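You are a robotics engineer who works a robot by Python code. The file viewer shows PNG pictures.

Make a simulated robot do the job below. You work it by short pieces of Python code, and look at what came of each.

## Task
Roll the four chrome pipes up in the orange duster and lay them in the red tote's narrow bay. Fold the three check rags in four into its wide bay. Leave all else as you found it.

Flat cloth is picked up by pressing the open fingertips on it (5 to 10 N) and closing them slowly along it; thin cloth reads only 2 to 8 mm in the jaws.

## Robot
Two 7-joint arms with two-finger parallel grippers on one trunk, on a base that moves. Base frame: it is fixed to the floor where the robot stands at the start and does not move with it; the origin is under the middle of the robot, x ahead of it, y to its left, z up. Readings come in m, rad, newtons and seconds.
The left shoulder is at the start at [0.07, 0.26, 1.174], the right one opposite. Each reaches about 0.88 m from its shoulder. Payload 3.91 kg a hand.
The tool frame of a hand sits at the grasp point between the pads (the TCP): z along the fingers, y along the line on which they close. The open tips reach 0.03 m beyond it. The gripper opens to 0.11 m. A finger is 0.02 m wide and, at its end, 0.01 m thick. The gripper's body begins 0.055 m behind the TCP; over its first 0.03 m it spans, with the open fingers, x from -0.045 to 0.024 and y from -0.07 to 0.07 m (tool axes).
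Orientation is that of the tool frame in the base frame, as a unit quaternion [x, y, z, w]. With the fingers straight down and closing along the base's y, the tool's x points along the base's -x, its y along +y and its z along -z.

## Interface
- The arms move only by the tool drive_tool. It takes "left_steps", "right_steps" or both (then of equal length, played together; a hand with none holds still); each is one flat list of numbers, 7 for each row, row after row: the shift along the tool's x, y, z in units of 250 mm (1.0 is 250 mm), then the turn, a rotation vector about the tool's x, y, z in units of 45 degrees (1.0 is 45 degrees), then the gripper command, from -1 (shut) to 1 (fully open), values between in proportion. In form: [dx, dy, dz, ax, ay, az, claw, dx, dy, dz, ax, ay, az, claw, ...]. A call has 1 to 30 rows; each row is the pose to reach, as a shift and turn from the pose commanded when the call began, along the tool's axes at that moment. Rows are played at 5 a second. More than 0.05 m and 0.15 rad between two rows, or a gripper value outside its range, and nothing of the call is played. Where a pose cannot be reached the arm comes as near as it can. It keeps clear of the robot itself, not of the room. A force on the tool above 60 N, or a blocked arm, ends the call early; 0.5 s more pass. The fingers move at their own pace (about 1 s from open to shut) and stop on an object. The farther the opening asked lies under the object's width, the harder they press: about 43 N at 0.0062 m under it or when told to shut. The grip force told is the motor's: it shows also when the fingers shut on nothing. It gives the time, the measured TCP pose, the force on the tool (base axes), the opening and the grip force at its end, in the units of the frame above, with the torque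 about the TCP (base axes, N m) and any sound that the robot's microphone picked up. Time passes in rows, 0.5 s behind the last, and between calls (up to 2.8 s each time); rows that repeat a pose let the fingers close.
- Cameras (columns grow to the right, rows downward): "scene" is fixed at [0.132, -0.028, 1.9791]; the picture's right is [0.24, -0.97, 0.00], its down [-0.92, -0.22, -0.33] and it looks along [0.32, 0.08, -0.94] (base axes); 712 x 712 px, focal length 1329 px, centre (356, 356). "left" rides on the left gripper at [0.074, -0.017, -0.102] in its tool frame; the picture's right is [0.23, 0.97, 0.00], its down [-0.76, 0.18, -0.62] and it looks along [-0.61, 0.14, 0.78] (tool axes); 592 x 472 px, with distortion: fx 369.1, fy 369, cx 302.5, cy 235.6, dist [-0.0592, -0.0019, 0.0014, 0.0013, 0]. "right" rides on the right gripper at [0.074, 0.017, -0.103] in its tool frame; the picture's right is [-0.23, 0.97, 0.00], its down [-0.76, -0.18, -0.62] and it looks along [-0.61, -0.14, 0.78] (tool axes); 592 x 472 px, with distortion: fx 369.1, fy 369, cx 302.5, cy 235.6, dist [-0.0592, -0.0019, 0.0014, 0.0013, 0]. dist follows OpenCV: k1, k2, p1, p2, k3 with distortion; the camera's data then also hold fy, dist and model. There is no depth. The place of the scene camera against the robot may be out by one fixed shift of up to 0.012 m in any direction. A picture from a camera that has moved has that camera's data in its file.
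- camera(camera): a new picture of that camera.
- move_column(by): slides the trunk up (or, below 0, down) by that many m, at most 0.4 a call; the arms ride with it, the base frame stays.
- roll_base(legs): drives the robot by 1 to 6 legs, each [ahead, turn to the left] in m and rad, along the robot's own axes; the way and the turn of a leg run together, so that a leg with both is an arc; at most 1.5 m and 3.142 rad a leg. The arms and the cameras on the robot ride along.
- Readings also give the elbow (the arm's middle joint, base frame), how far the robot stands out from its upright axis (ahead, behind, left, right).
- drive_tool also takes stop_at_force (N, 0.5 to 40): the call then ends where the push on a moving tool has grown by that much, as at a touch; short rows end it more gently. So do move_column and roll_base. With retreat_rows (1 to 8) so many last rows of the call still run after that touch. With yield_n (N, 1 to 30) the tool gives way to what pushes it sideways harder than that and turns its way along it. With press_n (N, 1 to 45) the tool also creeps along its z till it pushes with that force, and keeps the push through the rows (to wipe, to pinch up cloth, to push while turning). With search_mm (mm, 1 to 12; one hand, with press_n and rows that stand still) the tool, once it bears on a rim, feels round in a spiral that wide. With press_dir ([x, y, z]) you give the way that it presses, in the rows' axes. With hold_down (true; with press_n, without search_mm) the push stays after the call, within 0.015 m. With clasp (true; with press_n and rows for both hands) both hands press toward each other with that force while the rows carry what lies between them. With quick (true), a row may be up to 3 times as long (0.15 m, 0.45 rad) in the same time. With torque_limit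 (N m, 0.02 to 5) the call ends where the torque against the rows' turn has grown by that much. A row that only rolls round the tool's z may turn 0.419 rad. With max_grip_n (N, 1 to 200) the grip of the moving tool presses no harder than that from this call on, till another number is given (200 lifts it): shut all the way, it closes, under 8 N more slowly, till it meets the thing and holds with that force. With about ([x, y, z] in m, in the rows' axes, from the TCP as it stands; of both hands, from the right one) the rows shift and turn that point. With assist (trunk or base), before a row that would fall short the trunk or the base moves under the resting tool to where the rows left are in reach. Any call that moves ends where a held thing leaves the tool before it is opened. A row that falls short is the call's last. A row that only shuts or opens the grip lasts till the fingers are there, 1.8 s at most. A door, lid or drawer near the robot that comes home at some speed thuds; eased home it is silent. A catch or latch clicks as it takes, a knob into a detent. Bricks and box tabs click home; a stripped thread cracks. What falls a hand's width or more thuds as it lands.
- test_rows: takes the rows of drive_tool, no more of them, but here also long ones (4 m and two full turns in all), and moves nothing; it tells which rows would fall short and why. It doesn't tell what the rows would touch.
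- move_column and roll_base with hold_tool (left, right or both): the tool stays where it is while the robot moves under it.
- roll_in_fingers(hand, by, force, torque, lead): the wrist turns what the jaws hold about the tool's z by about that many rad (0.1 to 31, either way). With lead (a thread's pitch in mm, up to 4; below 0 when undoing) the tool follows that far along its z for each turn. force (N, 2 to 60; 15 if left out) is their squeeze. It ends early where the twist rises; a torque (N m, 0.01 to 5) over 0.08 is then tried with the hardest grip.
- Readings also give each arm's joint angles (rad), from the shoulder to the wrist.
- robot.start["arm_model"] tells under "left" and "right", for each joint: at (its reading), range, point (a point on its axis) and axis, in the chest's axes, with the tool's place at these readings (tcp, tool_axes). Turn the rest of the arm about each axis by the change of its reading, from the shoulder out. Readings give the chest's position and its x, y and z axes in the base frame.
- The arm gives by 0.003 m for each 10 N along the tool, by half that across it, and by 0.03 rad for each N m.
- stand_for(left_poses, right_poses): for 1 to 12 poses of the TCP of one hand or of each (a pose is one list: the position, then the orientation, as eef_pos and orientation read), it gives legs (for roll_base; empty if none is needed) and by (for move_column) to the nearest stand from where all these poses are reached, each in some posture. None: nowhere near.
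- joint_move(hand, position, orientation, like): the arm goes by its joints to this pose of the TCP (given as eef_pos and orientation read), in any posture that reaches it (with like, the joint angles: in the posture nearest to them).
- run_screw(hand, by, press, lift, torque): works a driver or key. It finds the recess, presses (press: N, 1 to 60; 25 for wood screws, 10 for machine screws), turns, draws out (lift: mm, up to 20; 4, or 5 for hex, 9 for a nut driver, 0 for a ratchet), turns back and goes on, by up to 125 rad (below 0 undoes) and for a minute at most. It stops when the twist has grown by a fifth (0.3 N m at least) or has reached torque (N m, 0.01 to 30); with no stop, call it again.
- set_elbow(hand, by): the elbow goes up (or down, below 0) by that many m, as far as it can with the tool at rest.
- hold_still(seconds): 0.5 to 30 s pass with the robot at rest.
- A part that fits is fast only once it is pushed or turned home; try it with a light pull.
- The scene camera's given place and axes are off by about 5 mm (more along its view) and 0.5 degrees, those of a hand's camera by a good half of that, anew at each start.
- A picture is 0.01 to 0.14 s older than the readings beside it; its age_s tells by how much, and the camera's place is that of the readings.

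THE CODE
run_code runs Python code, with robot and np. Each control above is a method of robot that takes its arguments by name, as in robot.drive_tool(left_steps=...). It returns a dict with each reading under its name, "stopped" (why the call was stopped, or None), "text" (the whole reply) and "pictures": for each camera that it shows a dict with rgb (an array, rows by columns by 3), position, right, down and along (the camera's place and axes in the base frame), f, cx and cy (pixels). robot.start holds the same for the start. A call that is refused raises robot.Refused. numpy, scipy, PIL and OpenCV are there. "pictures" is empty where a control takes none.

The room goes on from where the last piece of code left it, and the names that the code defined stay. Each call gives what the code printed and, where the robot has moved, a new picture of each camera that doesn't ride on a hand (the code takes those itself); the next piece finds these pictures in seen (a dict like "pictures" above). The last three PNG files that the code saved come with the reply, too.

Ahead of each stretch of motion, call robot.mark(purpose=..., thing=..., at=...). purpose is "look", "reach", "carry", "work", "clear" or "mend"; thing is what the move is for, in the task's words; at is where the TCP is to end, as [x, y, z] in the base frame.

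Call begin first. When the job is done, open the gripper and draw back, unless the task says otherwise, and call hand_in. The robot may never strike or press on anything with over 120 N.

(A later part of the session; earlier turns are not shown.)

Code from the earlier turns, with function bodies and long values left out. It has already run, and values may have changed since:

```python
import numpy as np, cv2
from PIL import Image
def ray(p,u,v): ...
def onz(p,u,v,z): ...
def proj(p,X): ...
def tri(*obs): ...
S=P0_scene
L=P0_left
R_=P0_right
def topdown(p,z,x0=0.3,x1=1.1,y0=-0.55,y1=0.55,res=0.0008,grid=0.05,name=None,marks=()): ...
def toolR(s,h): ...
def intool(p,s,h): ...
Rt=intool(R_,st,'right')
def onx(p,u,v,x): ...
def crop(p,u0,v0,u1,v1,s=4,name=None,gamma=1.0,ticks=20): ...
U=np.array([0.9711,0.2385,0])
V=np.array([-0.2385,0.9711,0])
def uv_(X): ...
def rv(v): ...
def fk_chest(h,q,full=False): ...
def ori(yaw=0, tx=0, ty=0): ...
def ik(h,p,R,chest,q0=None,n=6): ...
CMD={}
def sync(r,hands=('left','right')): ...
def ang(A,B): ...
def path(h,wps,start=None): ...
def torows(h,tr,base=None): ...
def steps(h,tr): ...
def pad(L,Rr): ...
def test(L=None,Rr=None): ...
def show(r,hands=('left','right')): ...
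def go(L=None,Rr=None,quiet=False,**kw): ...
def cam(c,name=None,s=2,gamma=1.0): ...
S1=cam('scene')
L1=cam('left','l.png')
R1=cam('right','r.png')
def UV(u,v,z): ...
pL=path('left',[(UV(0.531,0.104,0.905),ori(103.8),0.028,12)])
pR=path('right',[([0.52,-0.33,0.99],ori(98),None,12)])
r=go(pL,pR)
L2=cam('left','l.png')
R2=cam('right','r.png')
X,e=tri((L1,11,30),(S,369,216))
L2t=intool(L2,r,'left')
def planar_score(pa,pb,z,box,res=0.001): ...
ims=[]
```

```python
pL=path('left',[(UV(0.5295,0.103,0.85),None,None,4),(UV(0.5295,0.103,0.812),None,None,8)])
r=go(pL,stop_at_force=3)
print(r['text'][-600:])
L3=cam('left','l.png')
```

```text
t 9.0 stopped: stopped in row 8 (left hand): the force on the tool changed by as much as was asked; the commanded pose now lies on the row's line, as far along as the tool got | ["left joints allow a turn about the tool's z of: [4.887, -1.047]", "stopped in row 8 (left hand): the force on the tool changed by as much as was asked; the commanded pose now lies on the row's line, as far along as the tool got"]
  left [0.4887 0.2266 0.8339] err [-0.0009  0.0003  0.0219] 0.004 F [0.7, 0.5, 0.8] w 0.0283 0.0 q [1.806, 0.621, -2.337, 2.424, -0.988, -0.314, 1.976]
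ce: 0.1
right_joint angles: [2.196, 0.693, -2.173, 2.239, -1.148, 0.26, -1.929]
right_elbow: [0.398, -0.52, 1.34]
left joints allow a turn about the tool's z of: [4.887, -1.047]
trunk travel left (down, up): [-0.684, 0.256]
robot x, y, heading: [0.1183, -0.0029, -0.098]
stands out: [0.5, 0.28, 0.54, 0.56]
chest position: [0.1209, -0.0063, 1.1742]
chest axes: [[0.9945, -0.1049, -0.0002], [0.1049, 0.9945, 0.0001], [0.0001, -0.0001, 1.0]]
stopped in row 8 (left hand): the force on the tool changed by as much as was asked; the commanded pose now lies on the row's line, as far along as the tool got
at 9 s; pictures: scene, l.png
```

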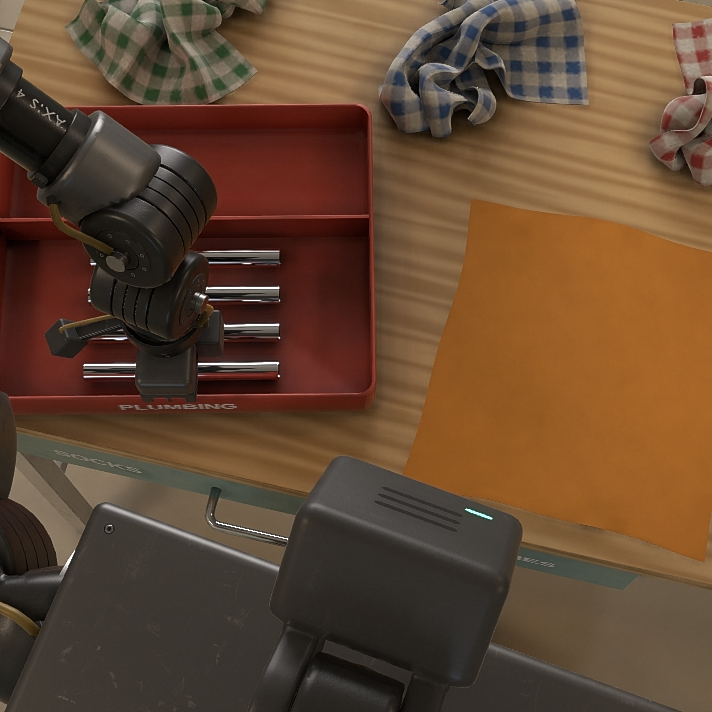

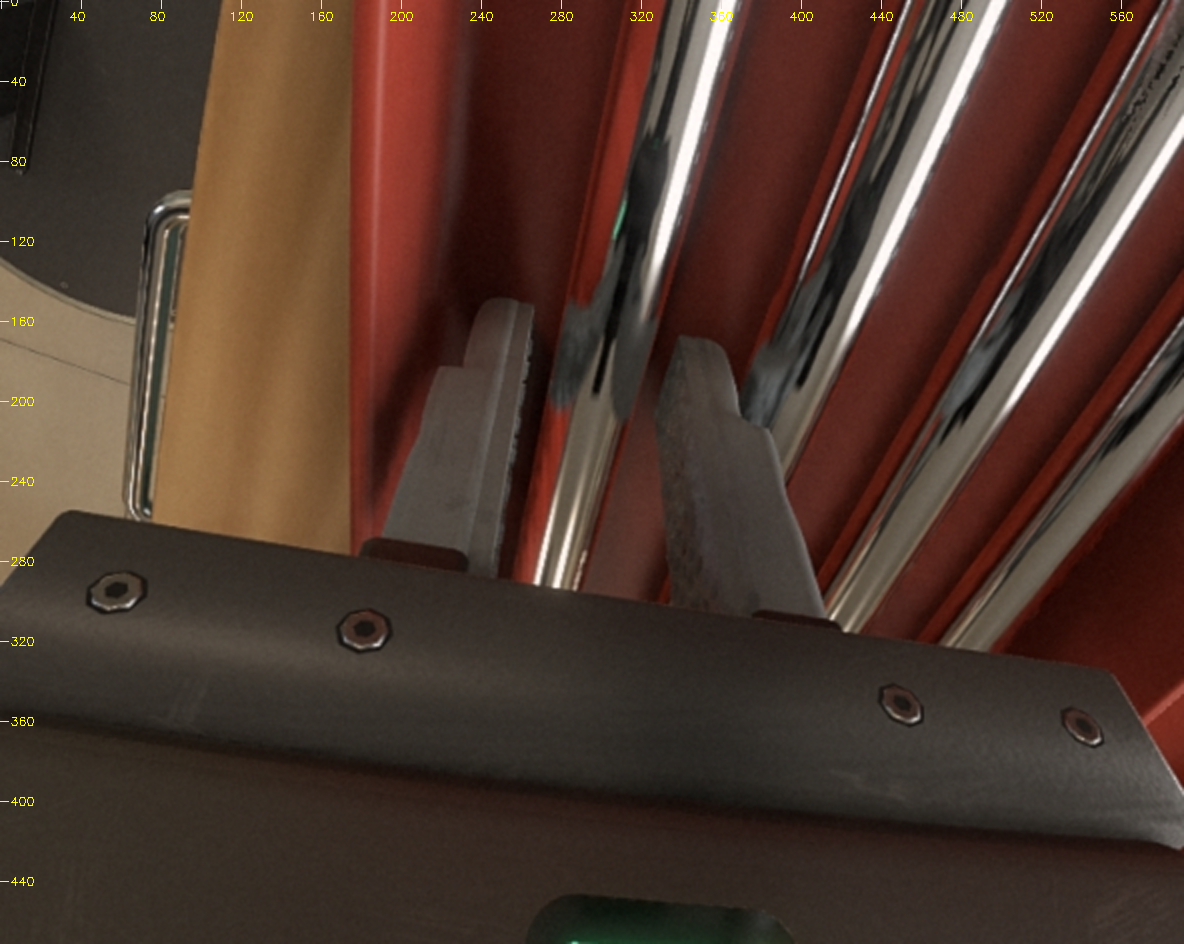

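```python
ZT=0.800
p=CMD['left'][0].copy();p[2]=0.836
r=go([(p,ori(103.8),0.028),(p,ori(103.8),0.0)],max_grip_n=20)
assert 0.011<r['left_width']<0.02
X1=0.489
robot.mark(purpose='carry',thing='chrome pipe',at=[X1,-0.133,0.835])
pL=path('left',[(p+[0.003,-0.012,0.065],None,None,5),([X1,-0.06,0.905],ori(91),None,10),([X1,-0.133,0.855],ori(90),None,6),([X1,-0.133,0.8365],None,None,4)])
pR=path('right',[([0.53,-0.35,0.98],ori(10),None,12),([0.53,-0.35,0.95],ori(-70,0,8),None,13)])
test(pL,pR)
r=go(pL,pR)
L4=cam('left','l.png');R4=cam('right','r.png')
```

```text
t 10.2 stopped: None | ["left joints allow a turn about the tool's z of: [4.887, -1.047]"]
  left [0.488  0.2272 0.8358] err [-0.0007  0.0006 -0.0002] 0.004 F [-0.2, 0.2, -0.1] w 0.0175 17.2 q [1.796, 0.637, -2.302, 2.431, -1.023, -0.307, 1.986]
left 25 rows, max step (np.float64(0.0364), np.float64(0.032))
right 25 rows, max step (np.float64(0.003), np.float64(0.15))
every row is in reach
t 16.5 stopped: None | ["left joints allow a turn about the tool's z of: [5.236, -1.047]", "right joints allow a turn about the tool's z of: [2.094, -3.84]"]
  left [ 0.4885 -0.1327  0.8355] err [-0.0005  0.0003 -0.001 ] 0.003 F [-0.3, 0.2, -0.8] w 0.0175 16.5 q [1.735, -0.319, -2.042, 1.696, -1.035, 0.091, 2.108]
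  right [ 0.5278 -0.3495  0.9512] err [-0.0022  0.0005  0.0012] 0.007 F [0.1, 0.2, -0.3] w 0.11 0.1 q [2.042, 0.845, -2.119, 2.154, -1.122, 0.208, 0.813]
at 16 s; pictures: scene, l.png, r.png
```

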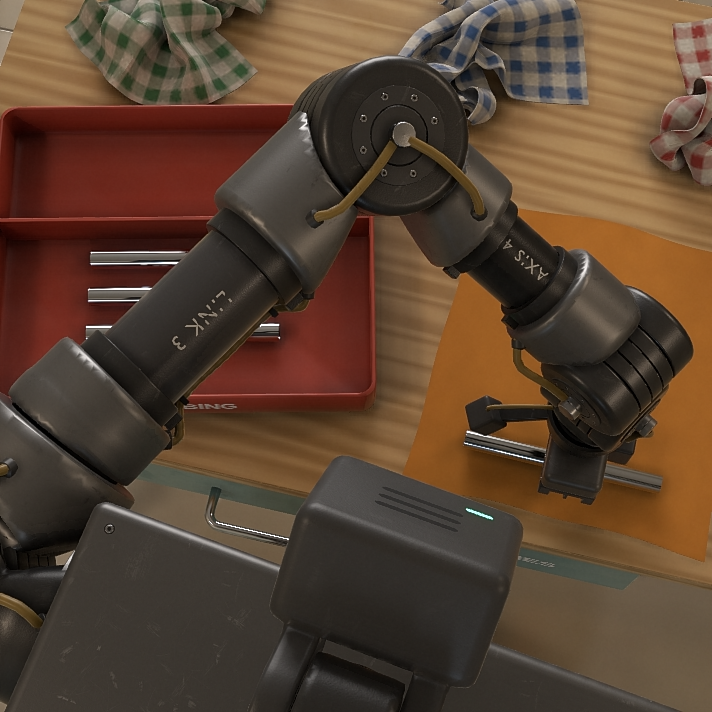

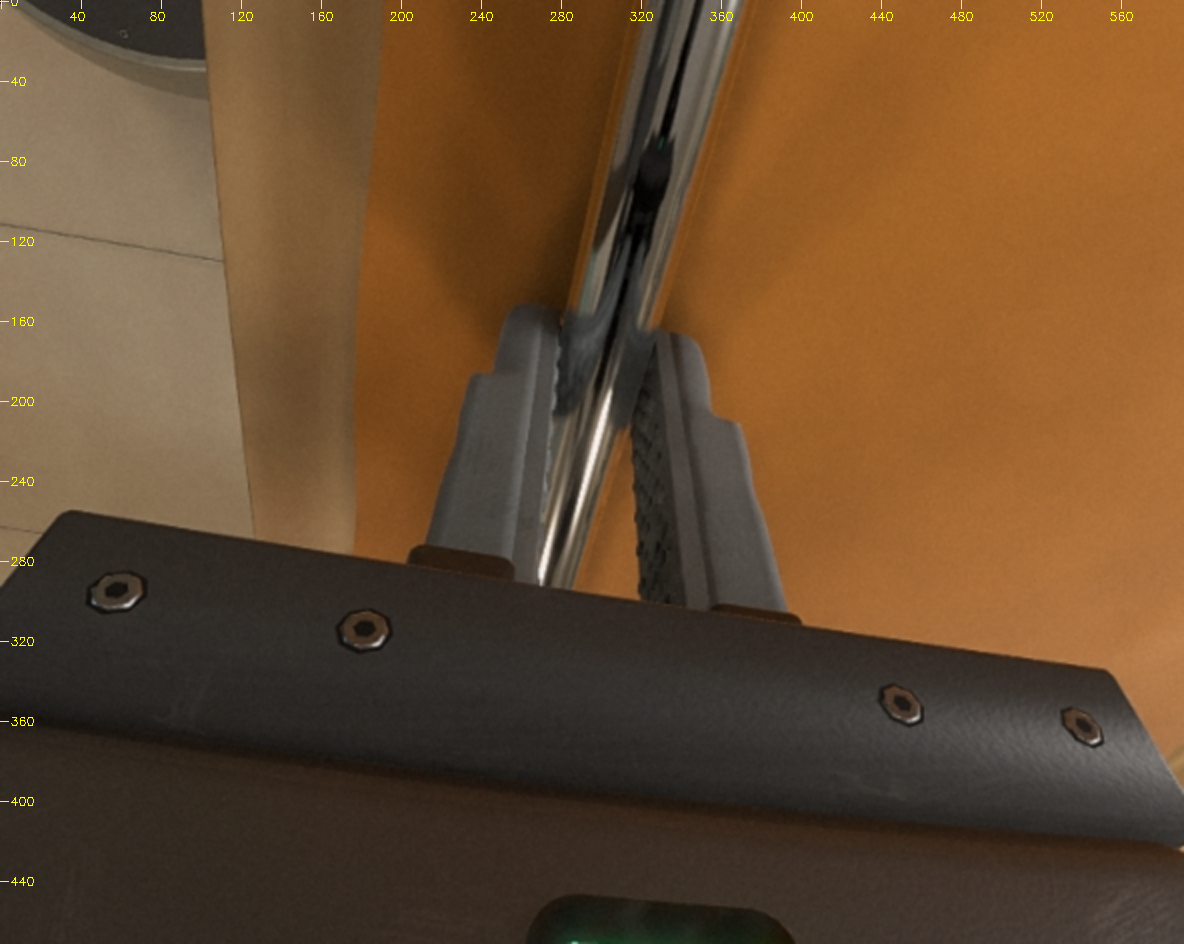

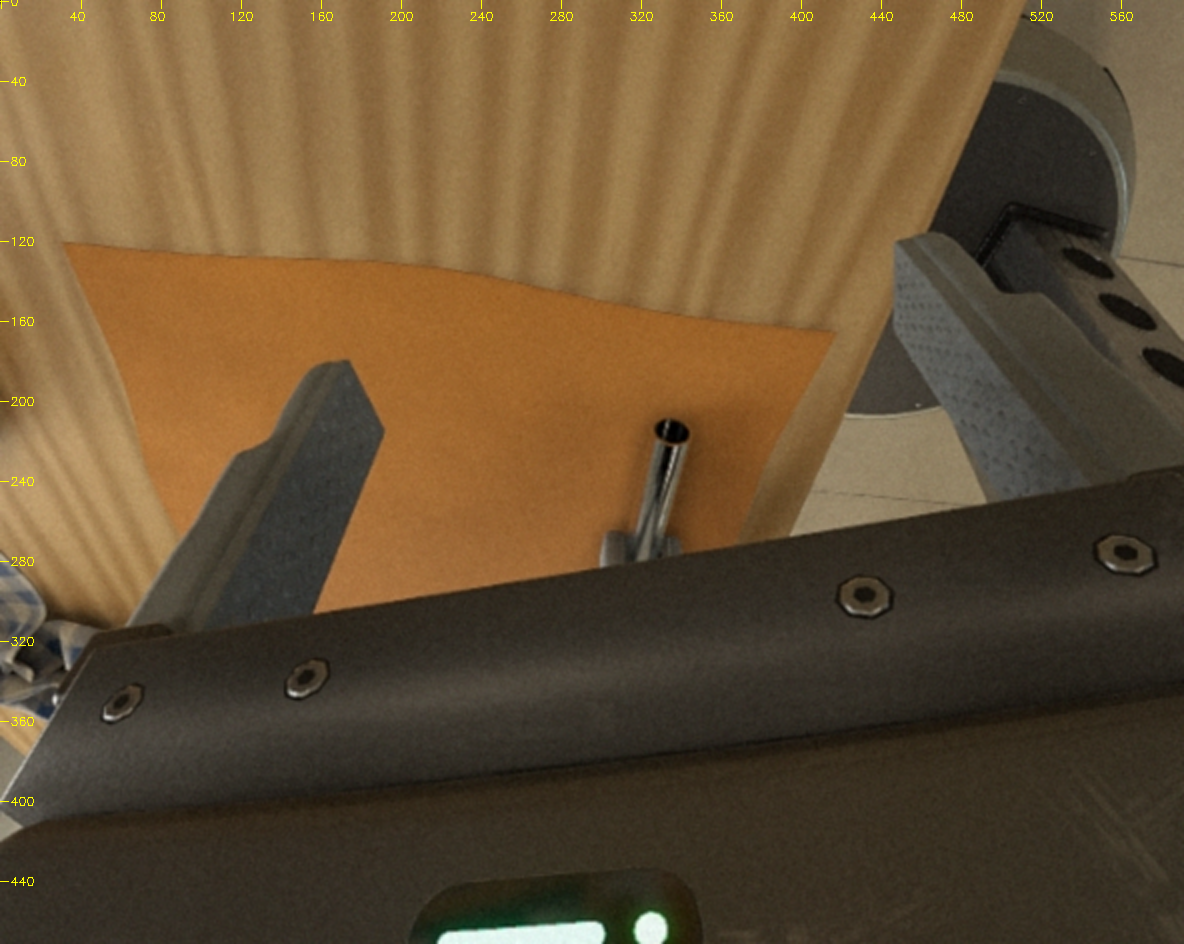

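```python
p=CMD['left'][0].copy()
r=go([(p-[0,0,0.002*i],ori(90),0.0) for i in range(1,6)],stop_at_force=2.5)
p=CMD['left'][0].copy();print(p)
robot.mark(purpose='reach',thing='chrome pipe',at=list(UV(0.5675,0.104,0.836)))
pL=[(p,ori(90),0.023)]*3
pL+=path('left',[(p+[0,0.002,0.035],None,0.023,4),(p+[0.005,0.07,0.072],ori(92),0.029,4),(UV(0.564,0.075,0.90),ori(103),None,8),(UV(0.5675,0.104,0.865),ori(103.8),None,4),(UV(0.5675,0.104,0.8365),None,None,4)],start=pL[-1])
pR=path('right',[([0.53,-0.33,0.945],ori(-90,0,18),None,12)])
test(pL,pR)
r=go(pL,pR)
L5=cam('left','l.png');R5=cam('right','r.png')
```

```text
t 17.7 stopped: stopped in row 4 (left hand): the force on the tool changed by as much as was asked; the commanded pose now lies on the row's line, as far along as the tool got | ["left joints allow a turn about the tool's z of: [5.061, -1.047]", "stopped in row 4 (left hand): the force on the tool changed by as much as was asked; the commanded pose now lies on the row's line, as far along as the tool got"]
  left [ 0.4887 -0.1331  0.8323] err [-0.0003 -0.0001  0.0058] 0.003 F [-0.4, 0.2, 0.5] w 0.0175 17.1 q [1.728, -0.323, -2.046, 1.689, -1.033, 0.087, 2.103]
[ 0.4887 -0.1331  0.8323]
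left 27 rows, max step (np.float64(0.0431), np.float64(0.031))
right 27 rows, max step (np.float64(0.0022), np.float64(0.042))
every row is in reach
t 23.4 stopped: None | ["left joints allow a turn about the tool's z of: [4.712, -1.047]", "right joints allow a turn about the tool's z of: [1.92, -4.014]"]
  left [0.5254 0.2372 0.8375] err [-0.0009  0.0009  0.001 ] 0.006 F [-0.3, 0.0, -0.2] w 0.0295 0.1 q [1.747, 0.73, -2.168, 2.309, -1.122, -0.213, 1.843]
  right [ 0.5276 -0.3292  0.9459] err [-0.0024  0.0008  0.0009] 0.008 F [0.2, 0.0, -0.3] w 0.11 0.0 q [1.97, 0.923, -2.058, 2.138, -1.025, 0.257, 1.11]
at 23 s; pictures: scene, l.png, r.png
```

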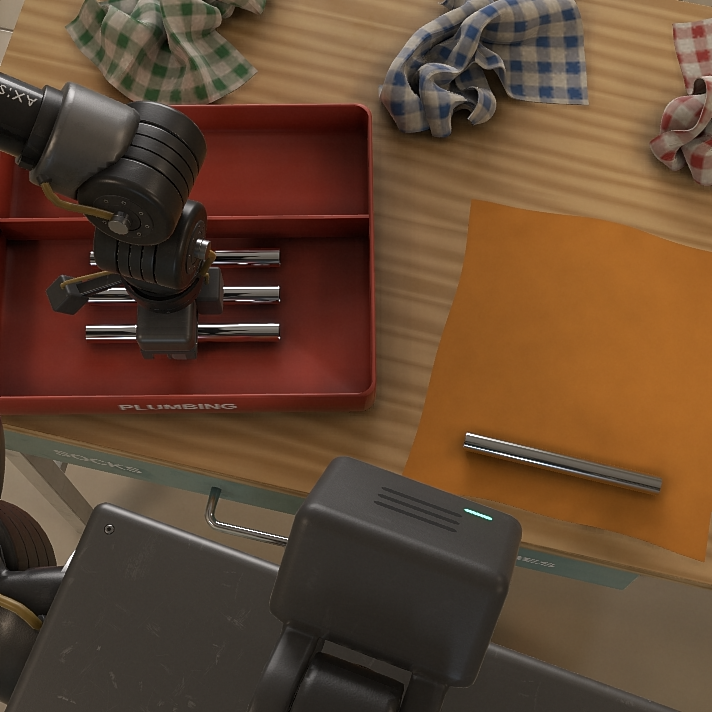

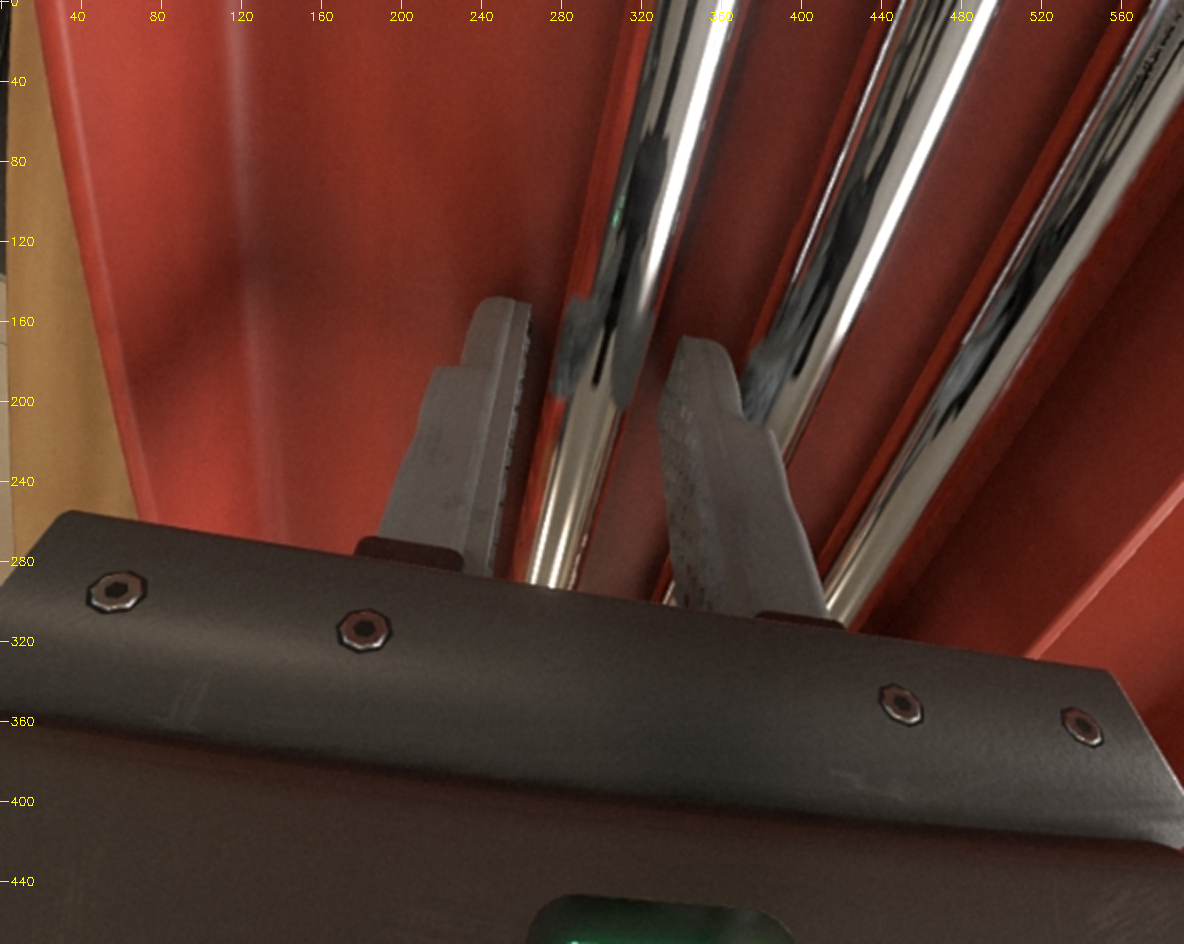

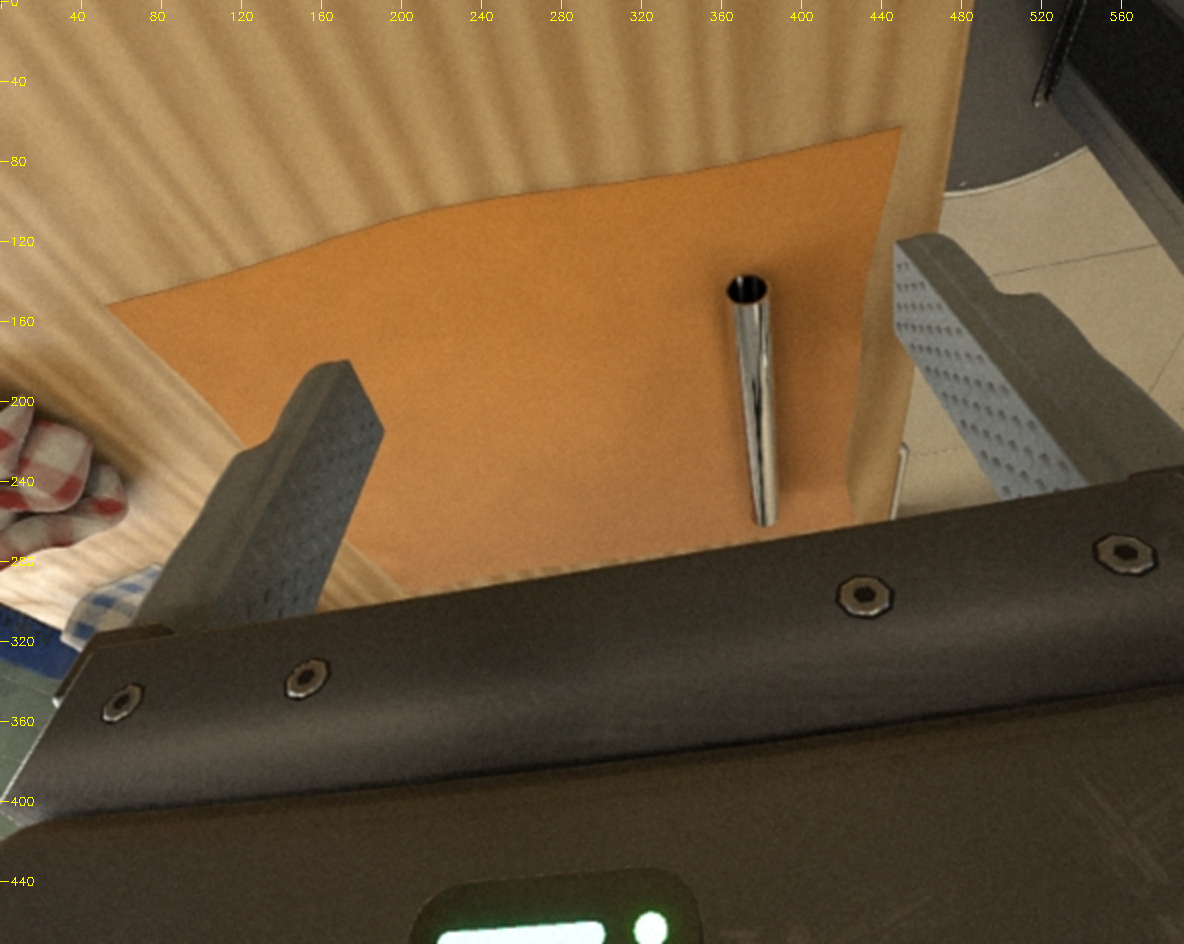

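```python
def move_pipe(X,nextU=None,lean=0,wn=0.029):
    p,R,w=CMD['left'];p=p.copy()
    r=go([(p,R,0.0)],quiet=True);zg=r['left_eef_pos'][2];print('grip',r['left_width'],zg)
    assert 0.014<r['left_width']<0.02
    tgt=np.array([X,-0.133,zg-0.0028])
    robot.mark(purpose='carry',thing='chrome pipe',at=list(tgt))
    pL=path('left',[(p-0.065*R[:,2]+[0,-0.012,0],None,None,5),([X,-0.06,0.90],ori(91),None,10),([X,-0.133,0.855],ori(90),None,6),(tgt+[0,0,0.002],None,None,4),(tgt,None,None,2)])
    r=go(pL)
    assert not r['stopped']
    if nextU is None: return r
    p=tgt;Rn=ori(103.8);Rl=rv(-np.radians(lean)*V)@Rn
    g=UV(nextU,0.104,0.812)-0.0245*Rl[:,2]
    robot.mark(purpose='reach',thing='chrome pipe',at=list(g))
    pL=[(p,ori(90),0.0225)]*3
    pL+=path('left',[(p+[0,0.002,0.035],None,None,4),(p+[0.005,0.07,0.072],ori(92),wn,4),(g-0.064*Rl[:,2]-0.03*V,Rl,None,8),(g-0.029*Rl[:,2],None,None,4),(g,None,None,4)],start=pL[-1])
    return go(pL)
r=move_pipe(0.516,0.605)
L5=cam('left','l.png');R5=cam('right','r.png')
```

```text
grip 0.0175 0.8374
t 30.2 stopped: None | ["left joints allow a turn about the tool's z of: [2.094, -1.047]"]
  left [ 0.5167 -0.133   0.8344] err [ 0.0007  0.     -0.0002] 0.003 F [-0.5, 0.2, -0.7] w 0.0175 20.9 q [1.682, -0.283, -2.0, 1.599, -1.11, 0.096, 1.988]
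t 36.4 stopped: None | ["left joints allow a turn about the tool's z of: [4.712, -1.222]"]
  left [0.5617 0.2454 0.8374] err [-0.001   0.0001  0.0009] 0.003 F [-0.4, -0.2, 0.0] w 0.0274 0.1 q [1.759, 0.745, -2.169, 2.18, -1.101, -0.145, 1.705]
at 36 s; pictures: scene, l.png, r.png
```

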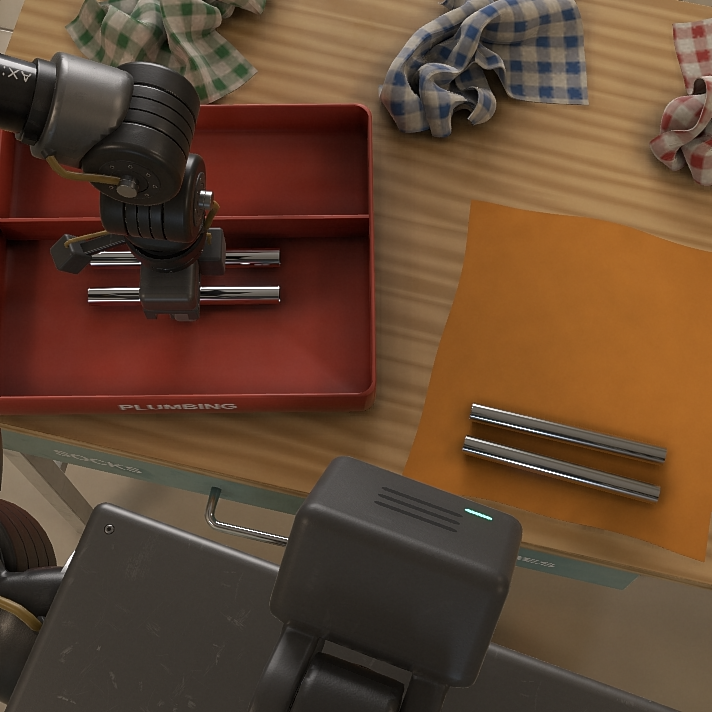

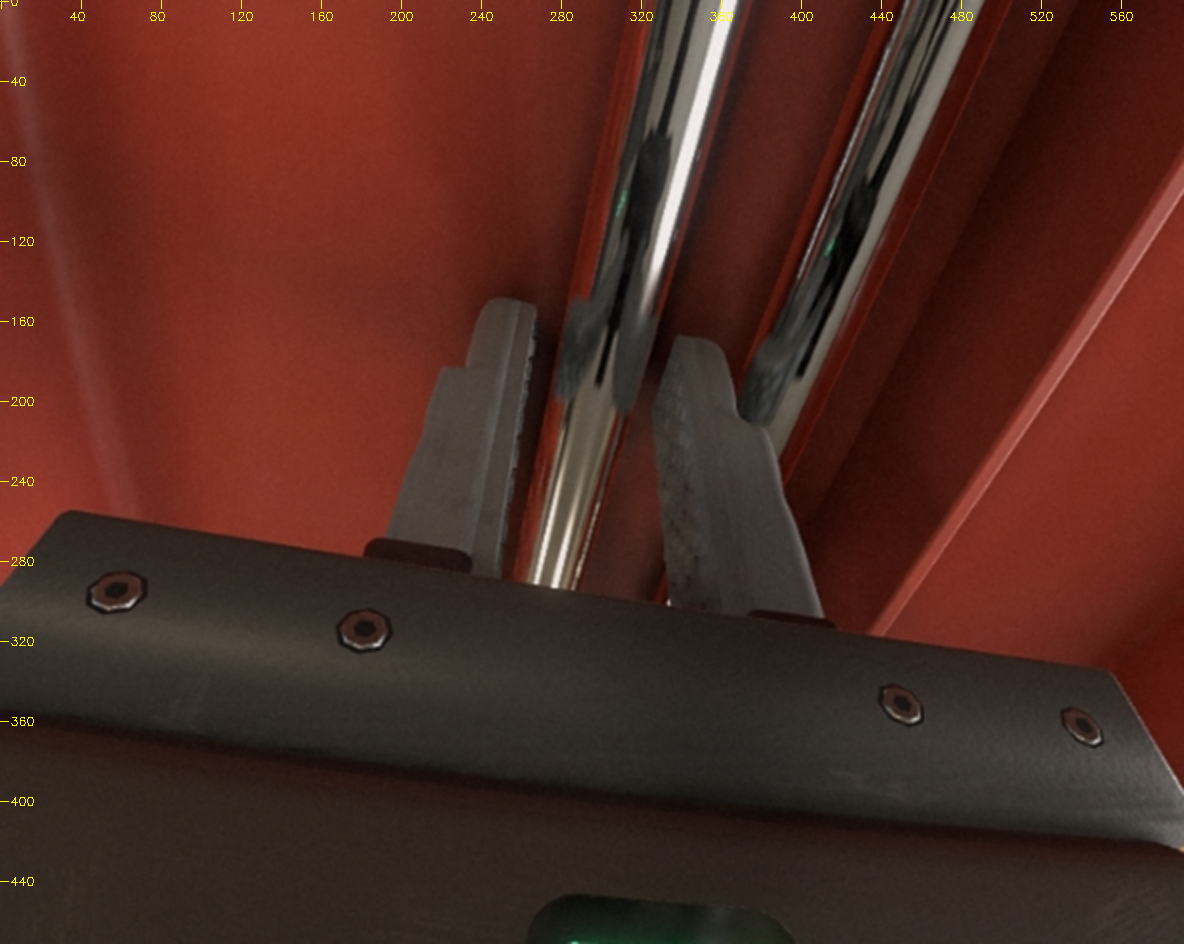

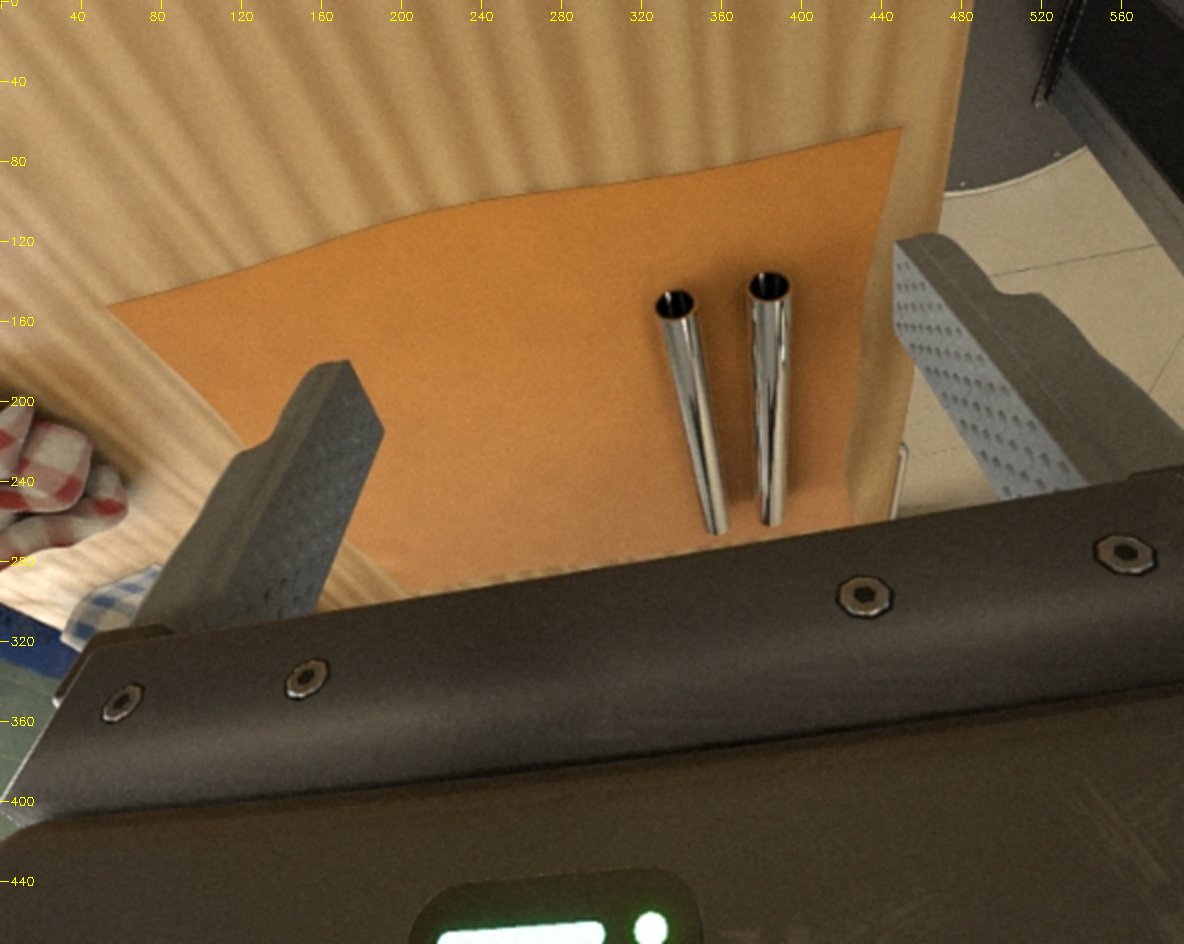

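```python
print([uv_(onz(L5,*q,0.851))[0].round(4) for q in[(436,318),(591,84)]],[uv_(onz(L5,*q,0.8128))[0].round(4) for q in[(341,0),(467,0),(397,190)]])
r=move_pipe(0.5455,0.6412,lean=7,wn=0.0255)
L5=cam('left','l.png');R5=cam('right','r.png')
```

```text
[np.float64(0.6613), np.float64(0.6599)] [np.float64(0.6006), np.float64(0.6372), np.float64(0.6416)]
grip 0.0175 0.8373
t 43.1 stopped: None | ["left joints allow a turn about the tool's z of: [2.094, -1.222]"]
  left [ 0.5461 -0.1323  0.8344] err [ 0.0006  0.0007 -0.0001] 0.007 F [-0.1, -0.2, -0.9] w 0.0175 16.7 q [1.689, -0.272, -2.025, 1.517, -1.096, 0.136, 1.904]
t 49.3 stopped: None | ["left joints allow a turn about the tool's z of: [4.712, -1.222]"]
  left [0.5938 0.2541 0.8376] err [-0.0012  0.0009  0.0013] 0.006 F [-0.2, 0.2, 0.1] w 0.0256 0.0 q [1.763, 0.74, -2.185, 2.142, -1.096, -0.258, 1.677]
at 49 s; pictures: scene, l.png, r.png
```

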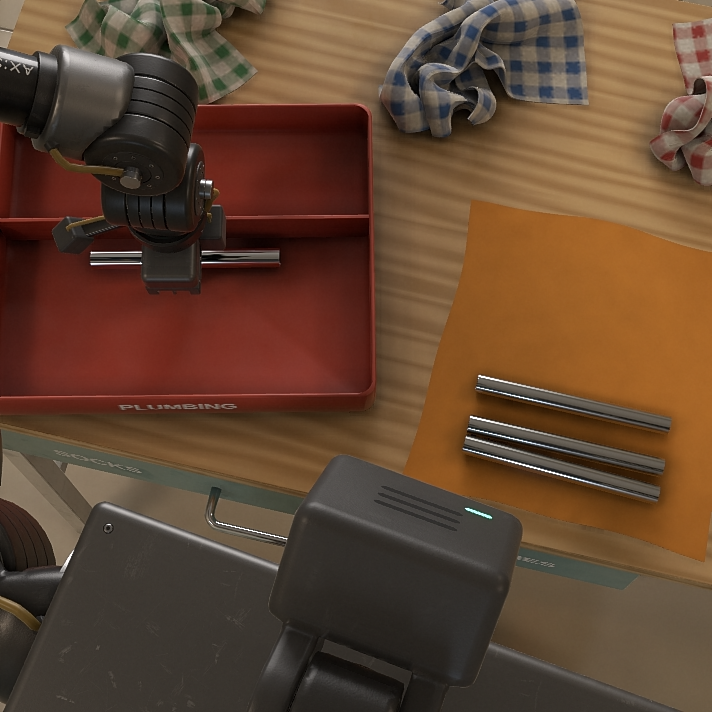

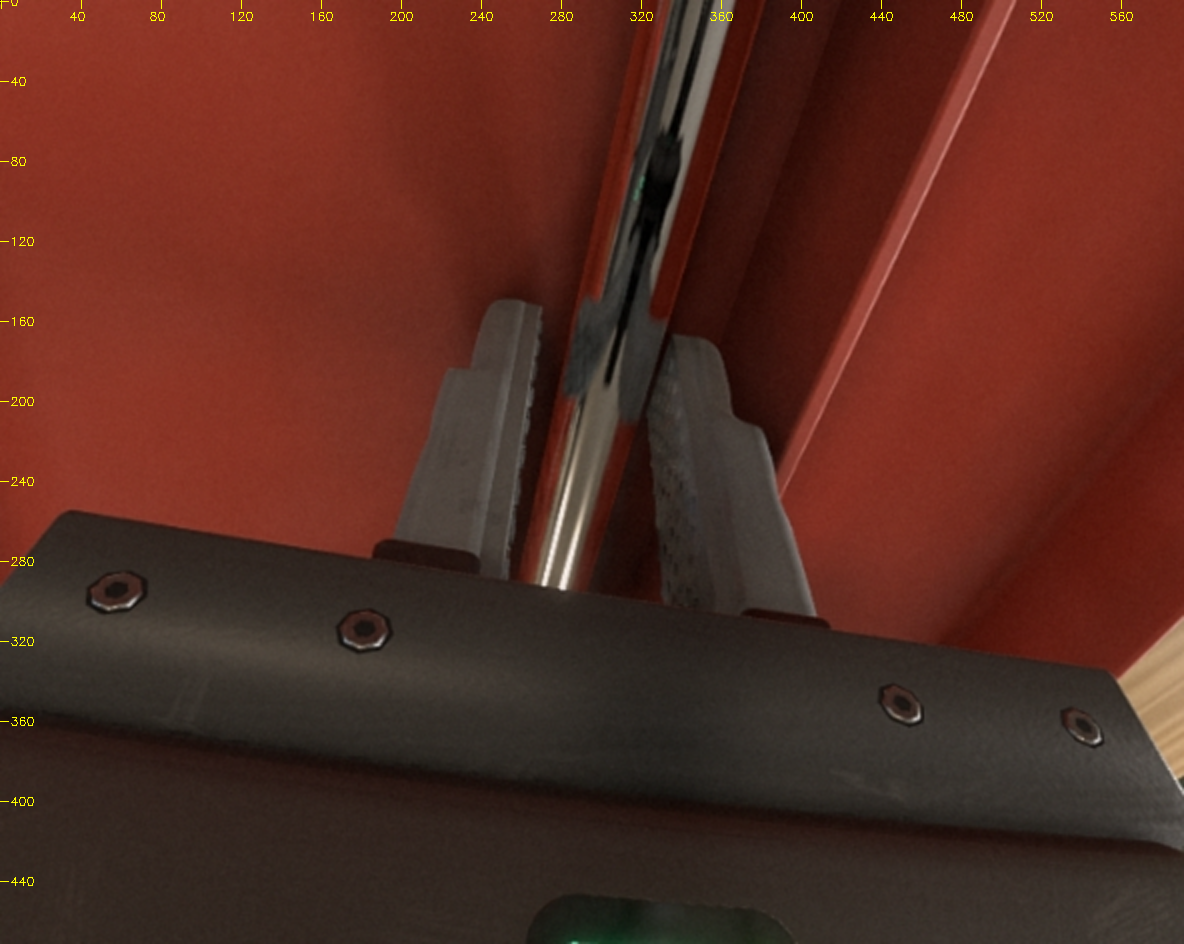

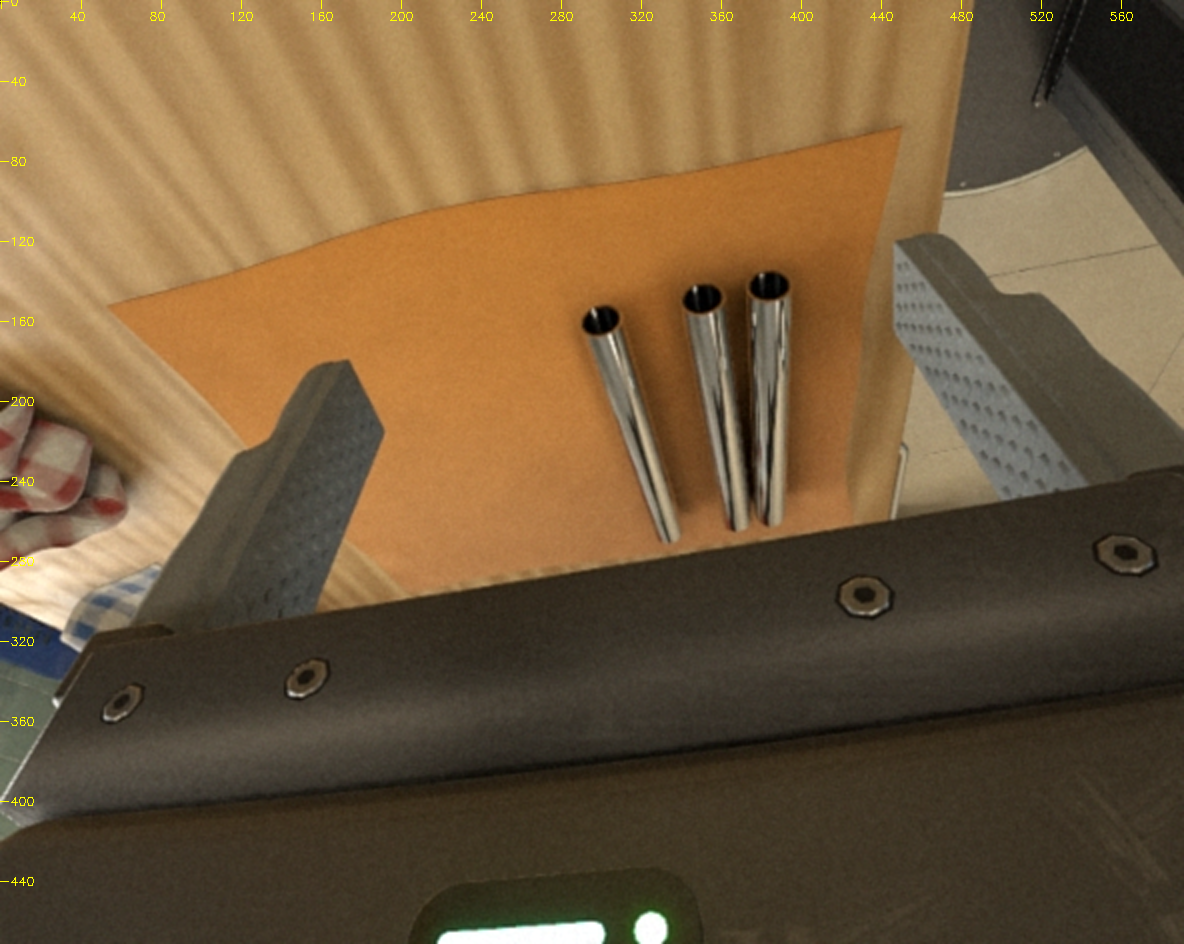

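```python
r=move_pipe(0.576)
p=CMD['left'][0].copy()
print('edge',onz(L4,190,0,0.8005),onz(L4,181,110,0.8005),onz(L4,177,270,0.8005))
robot.mark(purpose='reach',thing='orange duster',at=[0.452,-0.05,0.831])
pL=[(p,ori(90),0.0225)]*3
pL+=path('left',[(p+[0,0.002,0.03],None,None,4),([0.50,-0.075,0.885],None,None,6),([0.452,-0.05,0.86],None,0.025,6)],start=pL[-1])
pR=path('right',[([0.46,-0.25,0.90],ori(-90,0,5),0.025,12),([0.452,-0.216,0.86],ori(-90),None,7)])
test(pL,pR)
r=go(pL,pR)
L5=cam('left','l.png');R5=cam('right','r.png')
```

```text
grip 0.0175 0.8374
t 55.9 stopped: None | ["left joints allow a turn about the tool's z of: [2.094, -1.396]"]
  left [ 0.5765 -0.1328  0.835 ] err [0.0005 0.0002 0.0004] 0.008 F [-0.2, 0.0, -1.0] w 0.0173 21.0 q [1.677, -0.265, -2.032, 1.401, -1.108, 0.18, 1.798]
edge [ 0.4386 -0.0778  0.8005] [ 0.4374 -0.1155  0.8005] [ 0.4378 -0.2014  0.8005]
left 19 rows, max step (np.float64(0.0213), np.float64(0.0))
right 19 rows, max step (np.float64(0.0116), np.float64(0.022))
every row is in reach
t 60.1 stopped: None | ["left joints allow a turn about the tool's z of: [5.236, -0.698]", "right joints allow a turn about the tool's z of: [1.047, -4.712]"]
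  left [ 0.452  -0.0497  0.8598] err [-0.      0.0003 -0.0002] 0.008 F [-0.3, 0.1, 0.0] w 0.0254 0.0 q [1.724, -0.141, -1.929, 2.082, -1.171, -0.047, 2.299]
  right [ 0.4495 -0.216   0.8604] err [-0.0025 -0.      0.0004] 0.007 F [-0.2, 0.5, -0.4] w 0.0247 0.0 q [1.775, 0.353, -2.1, 2.405, -1.117, -0.197, 1.847]
at 60 s; pictures: scene, l.png, r.png
```

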